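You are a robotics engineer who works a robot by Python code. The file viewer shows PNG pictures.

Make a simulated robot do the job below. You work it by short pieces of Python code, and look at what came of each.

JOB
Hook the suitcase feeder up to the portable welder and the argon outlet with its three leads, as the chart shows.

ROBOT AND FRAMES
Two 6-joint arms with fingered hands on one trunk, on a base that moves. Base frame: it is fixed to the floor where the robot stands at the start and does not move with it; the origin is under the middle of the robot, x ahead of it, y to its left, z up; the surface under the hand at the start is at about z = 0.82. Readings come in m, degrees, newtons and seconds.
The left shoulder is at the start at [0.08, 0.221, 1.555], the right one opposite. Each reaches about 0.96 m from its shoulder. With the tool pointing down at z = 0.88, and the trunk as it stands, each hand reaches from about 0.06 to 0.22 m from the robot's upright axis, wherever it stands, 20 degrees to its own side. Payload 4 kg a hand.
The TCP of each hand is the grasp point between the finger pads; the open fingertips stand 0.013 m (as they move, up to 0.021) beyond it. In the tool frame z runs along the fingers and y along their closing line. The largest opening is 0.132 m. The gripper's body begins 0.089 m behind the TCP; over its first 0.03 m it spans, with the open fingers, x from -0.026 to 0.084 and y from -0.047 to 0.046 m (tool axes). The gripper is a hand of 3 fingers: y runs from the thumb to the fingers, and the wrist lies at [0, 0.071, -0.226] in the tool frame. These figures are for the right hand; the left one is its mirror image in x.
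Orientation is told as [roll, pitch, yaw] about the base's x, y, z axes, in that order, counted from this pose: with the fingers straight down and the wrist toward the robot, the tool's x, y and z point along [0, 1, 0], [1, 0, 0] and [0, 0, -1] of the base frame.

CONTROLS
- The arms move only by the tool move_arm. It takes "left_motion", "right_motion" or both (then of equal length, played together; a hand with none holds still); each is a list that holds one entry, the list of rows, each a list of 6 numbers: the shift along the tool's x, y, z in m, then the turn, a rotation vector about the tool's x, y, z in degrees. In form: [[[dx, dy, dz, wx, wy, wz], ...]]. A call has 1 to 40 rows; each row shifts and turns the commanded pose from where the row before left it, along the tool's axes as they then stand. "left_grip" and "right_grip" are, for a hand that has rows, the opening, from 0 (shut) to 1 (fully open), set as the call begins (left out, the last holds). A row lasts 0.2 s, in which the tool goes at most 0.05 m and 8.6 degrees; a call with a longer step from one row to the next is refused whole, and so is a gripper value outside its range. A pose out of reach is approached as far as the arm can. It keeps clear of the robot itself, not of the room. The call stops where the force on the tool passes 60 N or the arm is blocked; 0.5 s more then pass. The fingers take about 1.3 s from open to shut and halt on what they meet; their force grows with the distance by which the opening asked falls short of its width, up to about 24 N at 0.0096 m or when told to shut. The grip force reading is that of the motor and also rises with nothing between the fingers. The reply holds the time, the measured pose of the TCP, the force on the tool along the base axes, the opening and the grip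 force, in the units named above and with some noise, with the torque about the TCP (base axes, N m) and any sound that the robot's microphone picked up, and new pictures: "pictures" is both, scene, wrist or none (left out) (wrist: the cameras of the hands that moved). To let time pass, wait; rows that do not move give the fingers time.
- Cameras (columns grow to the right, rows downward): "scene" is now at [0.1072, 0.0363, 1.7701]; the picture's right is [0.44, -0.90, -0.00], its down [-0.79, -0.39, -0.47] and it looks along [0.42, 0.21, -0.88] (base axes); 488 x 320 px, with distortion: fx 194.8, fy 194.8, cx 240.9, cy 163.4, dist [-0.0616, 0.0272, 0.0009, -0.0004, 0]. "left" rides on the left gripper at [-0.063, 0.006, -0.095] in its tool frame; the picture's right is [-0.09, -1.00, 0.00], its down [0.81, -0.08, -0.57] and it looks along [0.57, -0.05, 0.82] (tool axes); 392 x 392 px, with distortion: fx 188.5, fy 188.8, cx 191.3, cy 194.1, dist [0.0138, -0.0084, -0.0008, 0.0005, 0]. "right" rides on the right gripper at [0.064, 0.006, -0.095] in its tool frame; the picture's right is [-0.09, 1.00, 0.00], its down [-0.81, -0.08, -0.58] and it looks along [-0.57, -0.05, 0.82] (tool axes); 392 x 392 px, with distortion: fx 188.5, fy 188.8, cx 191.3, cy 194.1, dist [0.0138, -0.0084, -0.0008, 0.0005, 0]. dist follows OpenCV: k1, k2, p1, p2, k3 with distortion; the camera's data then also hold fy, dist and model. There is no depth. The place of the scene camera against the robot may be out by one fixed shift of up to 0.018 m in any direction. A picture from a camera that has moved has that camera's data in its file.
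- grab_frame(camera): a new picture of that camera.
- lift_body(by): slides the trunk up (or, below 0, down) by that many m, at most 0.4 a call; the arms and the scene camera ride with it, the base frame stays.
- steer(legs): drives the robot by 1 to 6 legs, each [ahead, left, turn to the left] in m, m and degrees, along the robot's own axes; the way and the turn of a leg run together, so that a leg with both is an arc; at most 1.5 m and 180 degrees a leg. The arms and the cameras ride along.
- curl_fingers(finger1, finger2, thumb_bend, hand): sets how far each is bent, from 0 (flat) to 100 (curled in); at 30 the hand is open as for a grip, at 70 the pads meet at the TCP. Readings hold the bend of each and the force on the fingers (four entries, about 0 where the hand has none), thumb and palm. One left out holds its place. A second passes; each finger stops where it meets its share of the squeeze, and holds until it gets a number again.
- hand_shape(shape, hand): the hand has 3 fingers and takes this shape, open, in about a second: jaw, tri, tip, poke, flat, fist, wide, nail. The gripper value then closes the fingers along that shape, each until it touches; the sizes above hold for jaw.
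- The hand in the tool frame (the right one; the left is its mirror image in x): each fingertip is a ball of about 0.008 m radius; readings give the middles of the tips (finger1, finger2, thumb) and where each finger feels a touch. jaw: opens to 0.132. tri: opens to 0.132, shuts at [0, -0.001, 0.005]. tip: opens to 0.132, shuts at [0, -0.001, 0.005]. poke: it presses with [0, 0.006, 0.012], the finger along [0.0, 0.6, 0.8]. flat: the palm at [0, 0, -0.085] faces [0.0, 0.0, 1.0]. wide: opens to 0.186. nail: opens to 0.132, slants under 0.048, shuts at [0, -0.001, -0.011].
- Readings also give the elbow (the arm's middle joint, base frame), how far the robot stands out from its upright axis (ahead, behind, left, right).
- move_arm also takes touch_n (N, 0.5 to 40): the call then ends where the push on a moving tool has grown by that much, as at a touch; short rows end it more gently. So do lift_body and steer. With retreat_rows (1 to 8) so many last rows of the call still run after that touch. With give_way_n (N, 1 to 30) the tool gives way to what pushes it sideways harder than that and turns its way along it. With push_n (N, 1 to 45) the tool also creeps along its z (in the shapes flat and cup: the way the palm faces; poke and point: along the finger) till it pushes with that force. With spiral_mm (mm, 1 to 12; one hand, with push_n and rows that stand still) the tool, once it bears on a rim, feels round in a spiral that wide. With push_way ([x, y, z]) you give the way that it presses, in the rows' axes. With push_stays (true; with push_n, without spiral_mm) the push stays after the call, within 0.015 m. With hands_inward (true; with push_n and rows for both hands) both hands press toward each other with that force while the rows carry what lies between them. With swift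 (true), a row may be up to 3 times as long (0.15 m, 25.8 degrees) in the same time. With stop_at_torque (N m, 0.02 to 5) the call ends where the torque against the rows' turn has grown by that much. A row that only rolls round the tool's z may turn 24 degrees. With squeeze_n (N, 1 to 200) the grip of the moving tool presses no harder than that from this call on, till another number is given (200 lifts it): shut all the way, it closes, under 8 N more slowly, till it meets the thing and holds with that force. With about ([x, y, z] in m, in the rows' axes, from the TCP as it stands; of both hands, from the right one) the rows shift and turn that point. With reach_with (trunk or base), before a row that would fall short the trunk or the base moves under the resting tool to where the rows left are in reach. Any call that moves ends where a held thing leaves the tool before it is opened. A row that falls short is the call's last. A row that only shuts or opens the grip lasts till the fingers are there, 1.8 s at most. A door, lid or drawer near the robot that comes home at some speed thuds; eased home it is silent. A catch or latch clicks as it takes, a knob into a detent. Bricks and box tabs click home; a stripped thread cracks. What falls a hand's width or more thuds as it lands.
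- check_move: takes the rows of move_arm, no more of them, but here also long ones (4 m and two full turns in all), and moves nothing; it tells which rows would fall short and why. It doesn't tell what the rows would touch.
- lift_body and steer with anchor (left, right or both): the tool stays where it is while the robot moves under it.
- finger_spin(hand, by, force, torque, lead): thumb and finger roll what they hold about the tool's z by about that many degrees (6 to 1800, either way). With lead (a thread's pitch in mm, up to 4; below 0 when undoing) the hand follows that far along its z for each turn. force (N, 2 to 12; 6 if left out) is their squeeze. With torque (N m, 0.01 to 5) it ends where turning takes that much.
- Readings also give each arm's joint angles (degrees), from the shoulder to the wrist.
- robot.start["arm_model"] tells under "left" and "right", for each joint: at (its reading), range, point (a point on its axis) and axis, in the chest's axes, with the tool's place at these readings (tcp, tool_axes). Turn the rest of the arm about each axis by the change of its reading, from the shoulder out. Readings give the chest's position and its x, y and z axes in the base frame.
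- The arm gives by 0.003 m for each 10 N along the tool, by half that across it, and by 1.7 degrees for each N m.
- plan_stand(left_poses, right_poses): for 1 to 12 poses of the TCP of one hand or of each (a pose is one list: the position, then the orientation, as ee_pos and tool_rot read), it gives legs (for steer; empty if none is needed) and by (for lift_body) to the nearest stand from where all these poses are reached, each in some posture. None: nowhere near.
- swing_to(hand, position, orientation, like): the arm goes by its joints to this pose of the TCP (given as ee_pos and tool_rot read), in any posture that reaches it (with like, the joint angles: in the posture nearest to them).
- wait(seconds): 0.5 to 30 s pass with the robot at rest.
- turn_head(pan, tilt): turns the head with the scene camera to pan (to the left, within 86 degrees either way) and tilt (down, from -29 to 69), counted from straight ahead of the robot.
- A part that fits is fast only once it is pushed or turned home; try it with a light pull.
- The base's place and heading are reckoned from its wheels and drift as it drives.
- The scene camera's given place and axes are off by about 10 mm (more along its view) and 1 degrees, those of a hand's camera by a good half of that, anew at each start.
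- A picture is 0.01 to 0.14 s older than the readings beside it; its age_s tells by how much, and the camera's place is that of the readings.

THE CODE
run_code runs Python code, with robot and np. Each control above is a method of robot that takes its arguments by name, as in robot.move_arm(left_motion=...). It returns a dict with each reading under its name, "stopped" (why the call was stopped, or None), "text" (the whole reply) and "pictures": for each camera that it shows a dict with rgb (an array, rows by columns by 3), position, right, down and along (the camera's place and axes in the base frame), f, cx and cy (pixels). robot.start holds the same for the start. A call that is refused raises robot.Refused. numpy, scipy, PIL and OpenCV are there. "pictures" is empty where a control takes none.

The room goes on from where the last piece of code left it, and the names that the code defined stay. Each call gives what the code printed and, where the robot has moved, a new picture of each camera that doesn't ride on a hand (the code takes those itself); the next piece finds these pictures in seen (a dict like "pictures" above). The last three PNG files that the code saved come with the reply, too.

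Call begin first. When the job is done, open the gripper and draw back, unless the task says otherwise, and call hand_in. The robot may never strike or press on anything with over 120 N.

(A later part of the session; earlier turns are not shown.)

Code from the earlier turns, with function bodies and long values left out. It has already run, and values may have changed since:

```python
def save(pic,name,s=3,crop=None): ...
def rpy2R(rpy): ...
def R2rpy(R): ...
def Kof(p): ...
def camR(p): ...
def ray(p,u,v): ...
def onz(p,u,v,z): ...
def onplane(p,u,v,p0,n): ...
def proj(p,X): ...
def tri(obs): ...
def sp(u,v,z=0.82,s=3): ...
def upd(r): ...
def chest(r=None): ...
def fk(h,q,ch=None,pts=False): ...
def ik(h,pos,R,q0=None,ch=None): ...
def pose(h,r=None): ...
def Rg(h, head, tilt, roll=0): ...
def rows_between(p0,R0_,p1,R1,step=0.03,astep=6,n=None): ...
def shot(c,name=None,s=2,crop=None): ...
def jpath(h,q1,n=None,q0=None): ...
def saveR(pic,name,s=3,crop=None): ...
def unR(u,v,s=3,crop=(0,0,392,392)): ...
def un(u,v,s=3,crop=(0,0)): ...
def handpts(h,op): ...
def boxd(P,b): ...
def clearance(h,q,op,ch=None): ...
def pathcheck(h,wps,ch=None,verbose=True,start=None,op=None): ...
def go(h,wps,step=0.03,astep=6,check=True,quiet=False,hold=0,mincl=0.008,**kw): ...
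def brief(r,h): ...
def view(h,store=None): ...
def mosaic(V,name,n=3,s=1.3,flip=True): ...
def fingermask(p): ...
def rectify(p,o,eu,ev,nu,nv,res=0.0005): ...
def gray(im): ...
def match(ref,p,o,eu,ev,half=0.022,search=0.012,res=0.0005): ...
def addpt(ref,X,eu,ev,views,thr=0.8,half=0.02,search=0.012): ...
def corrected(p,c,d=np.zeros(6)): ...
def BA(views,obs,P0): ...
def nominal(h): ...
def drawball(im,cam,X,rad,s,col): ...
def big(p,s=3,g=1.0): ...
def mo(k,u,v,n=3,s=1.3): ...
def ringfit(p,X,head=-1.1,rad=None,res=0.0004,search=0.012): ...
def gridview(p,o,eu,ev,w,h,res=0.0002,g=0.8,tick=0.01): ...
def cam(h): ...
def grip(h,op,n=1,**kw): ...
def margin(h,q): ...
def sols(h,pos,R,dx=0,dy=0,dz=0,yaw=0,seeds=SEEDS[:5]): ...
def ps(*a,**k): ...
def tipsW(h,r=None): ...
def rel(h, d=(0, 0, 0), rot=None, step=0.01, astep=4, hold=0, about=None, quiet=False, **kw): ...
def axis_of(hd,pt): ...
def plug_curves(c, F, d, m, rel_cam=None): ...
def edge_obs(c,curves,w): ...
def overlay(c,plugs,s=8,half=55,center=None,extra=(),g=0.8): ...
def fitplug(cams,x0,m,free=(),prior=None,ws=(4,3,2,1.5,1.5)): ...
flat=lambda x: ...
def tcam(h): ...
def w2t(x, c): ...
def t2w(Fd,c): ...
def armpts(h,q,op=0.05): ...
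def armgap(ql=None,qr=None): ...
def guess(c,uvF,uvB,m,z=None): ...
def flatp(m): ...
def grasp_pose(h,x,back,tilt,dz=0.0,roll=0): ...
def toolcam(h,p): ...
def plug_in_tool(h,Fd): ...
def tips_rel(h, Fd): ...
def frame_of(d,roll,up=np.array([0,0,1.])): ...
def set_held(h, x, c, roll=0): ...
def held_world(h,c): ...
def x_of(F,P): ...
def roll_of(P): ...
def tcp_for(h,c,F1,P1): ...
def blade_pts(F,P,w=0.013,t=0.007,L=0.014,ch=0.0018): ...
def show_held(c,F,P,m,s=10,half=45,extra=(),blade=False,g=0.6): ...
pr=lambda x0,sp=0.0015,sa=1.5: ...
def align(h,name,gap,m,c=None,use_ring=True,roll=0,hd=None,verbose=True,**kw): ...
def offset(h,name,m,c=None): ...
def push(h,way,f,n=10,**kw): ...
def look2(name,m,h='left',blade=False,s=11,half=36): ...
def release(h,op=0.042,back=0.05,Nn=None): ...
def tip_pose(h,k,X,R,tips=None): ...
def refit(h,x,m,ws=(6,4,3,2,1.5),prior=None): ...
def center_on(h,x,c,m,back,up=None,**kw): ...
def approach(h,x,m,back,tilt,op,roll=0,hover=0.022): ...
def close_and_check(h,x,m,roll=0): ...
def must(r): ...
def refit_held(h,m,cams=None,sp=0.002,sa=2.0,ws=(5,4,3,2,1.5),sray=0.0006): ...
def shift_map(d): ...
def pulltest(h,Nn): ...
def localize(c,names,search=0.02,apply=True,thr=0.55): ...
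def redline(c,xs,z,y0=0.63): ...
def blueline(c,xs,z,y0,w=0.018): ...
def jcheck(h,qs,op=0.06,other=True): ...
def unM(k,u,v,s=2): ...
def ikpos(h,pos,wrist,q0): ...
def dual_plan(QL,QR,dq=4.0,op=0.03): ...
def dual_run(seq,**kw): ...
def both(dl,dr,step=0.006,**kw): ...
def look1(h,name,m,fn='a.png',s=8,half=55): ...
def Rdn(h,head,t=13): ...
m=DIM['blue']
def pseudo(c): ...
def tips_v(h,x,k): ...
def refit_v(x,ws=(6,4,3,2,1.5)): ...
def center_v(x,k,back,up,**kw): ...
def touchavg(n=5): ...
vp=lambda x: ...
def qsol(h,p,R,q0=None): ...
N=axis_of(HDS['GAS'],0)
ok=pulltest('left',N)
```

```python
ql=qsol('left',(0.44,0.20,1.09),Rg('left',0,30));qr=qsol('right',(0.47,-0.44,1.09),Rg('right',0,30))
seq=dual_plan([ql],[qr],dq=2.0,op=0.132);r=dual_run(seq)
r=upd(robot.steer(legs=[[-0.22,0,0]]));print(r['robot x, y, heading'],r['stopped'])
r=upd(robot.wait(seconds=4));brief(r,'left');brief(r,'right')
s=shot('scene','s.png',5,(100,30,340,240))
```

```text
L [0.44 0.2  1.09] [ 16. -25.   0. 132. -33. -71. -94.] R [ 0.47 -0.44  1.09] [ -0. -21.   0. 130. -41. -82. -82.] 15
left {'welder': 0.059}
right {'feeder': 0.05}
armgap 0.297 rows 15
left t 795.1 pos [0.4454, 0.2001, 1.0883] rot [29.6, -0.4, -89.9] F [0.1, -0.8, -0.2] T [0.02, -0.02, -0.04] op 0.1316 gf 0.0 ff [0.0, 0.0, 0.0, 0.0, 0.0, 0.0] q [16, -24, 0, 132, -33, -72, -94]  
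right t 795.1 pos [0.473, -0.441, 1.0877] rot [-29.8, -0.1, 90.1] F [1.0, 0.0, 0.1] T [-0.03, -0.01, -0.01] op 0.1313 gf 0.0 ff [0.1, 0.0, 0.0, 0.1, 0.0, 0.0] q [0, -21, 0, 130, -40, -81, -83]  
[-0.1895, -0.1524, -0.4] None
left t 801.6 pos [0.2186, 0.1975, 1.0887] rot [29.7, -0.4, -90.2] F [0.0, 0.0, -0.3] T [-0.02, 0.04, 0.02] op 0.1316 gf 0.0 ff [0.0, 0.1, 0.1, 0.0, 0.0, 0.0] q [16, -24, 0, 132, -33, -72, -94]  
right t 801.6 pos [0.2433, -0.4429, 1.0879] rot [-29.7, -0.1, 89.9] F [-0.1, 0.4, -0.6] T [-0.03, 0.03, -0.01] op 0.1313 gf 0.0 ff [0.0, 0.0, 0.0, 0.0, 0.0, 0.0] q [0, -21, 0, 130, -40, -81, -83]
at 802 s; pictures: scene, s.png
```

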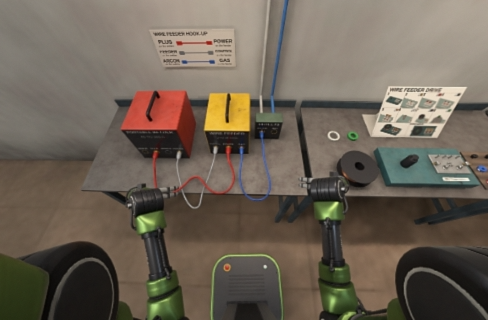

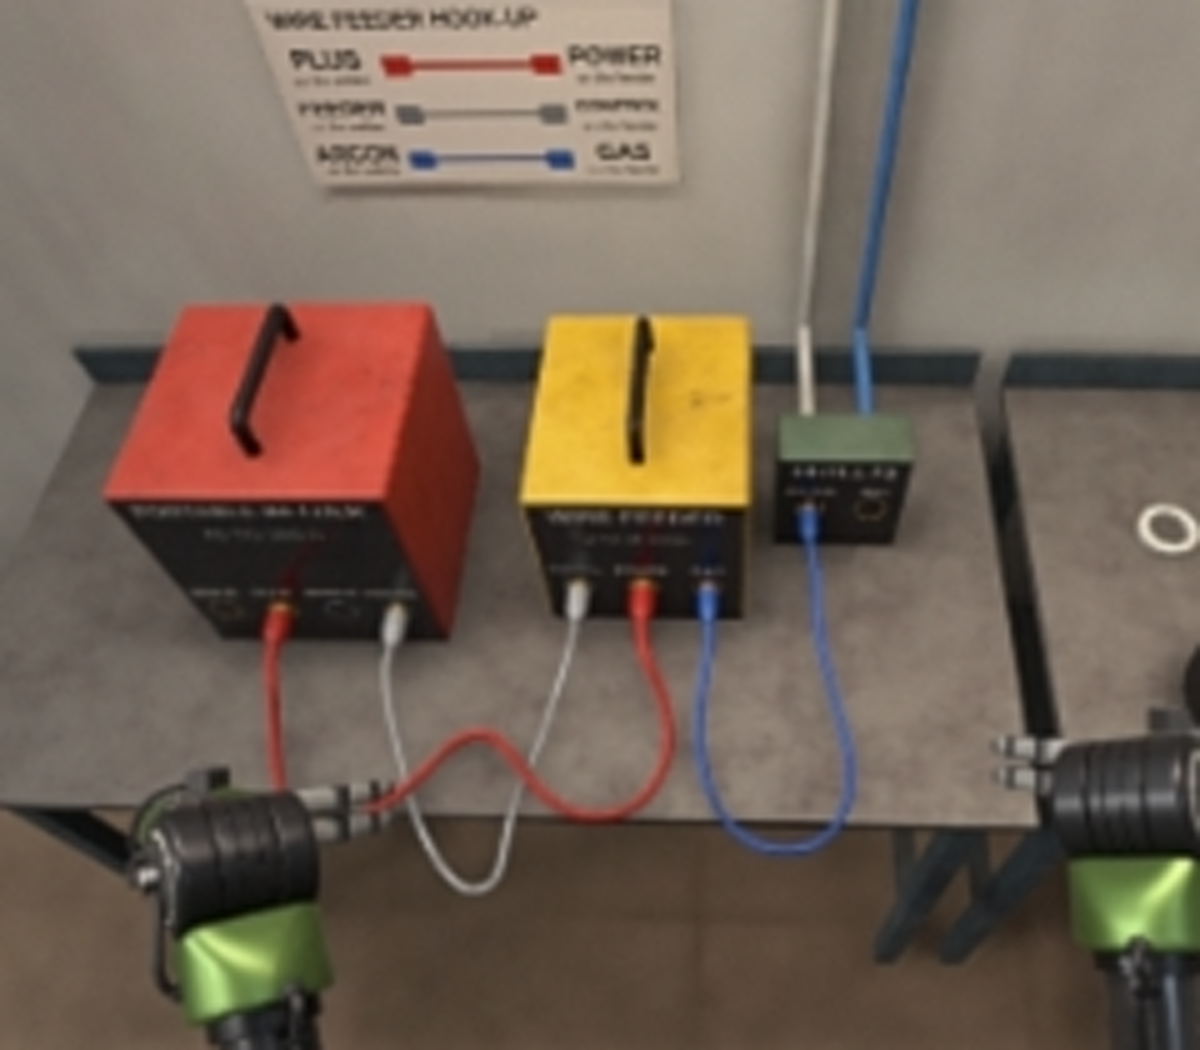

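Request:
hand_in()

```text
Handed in.
```

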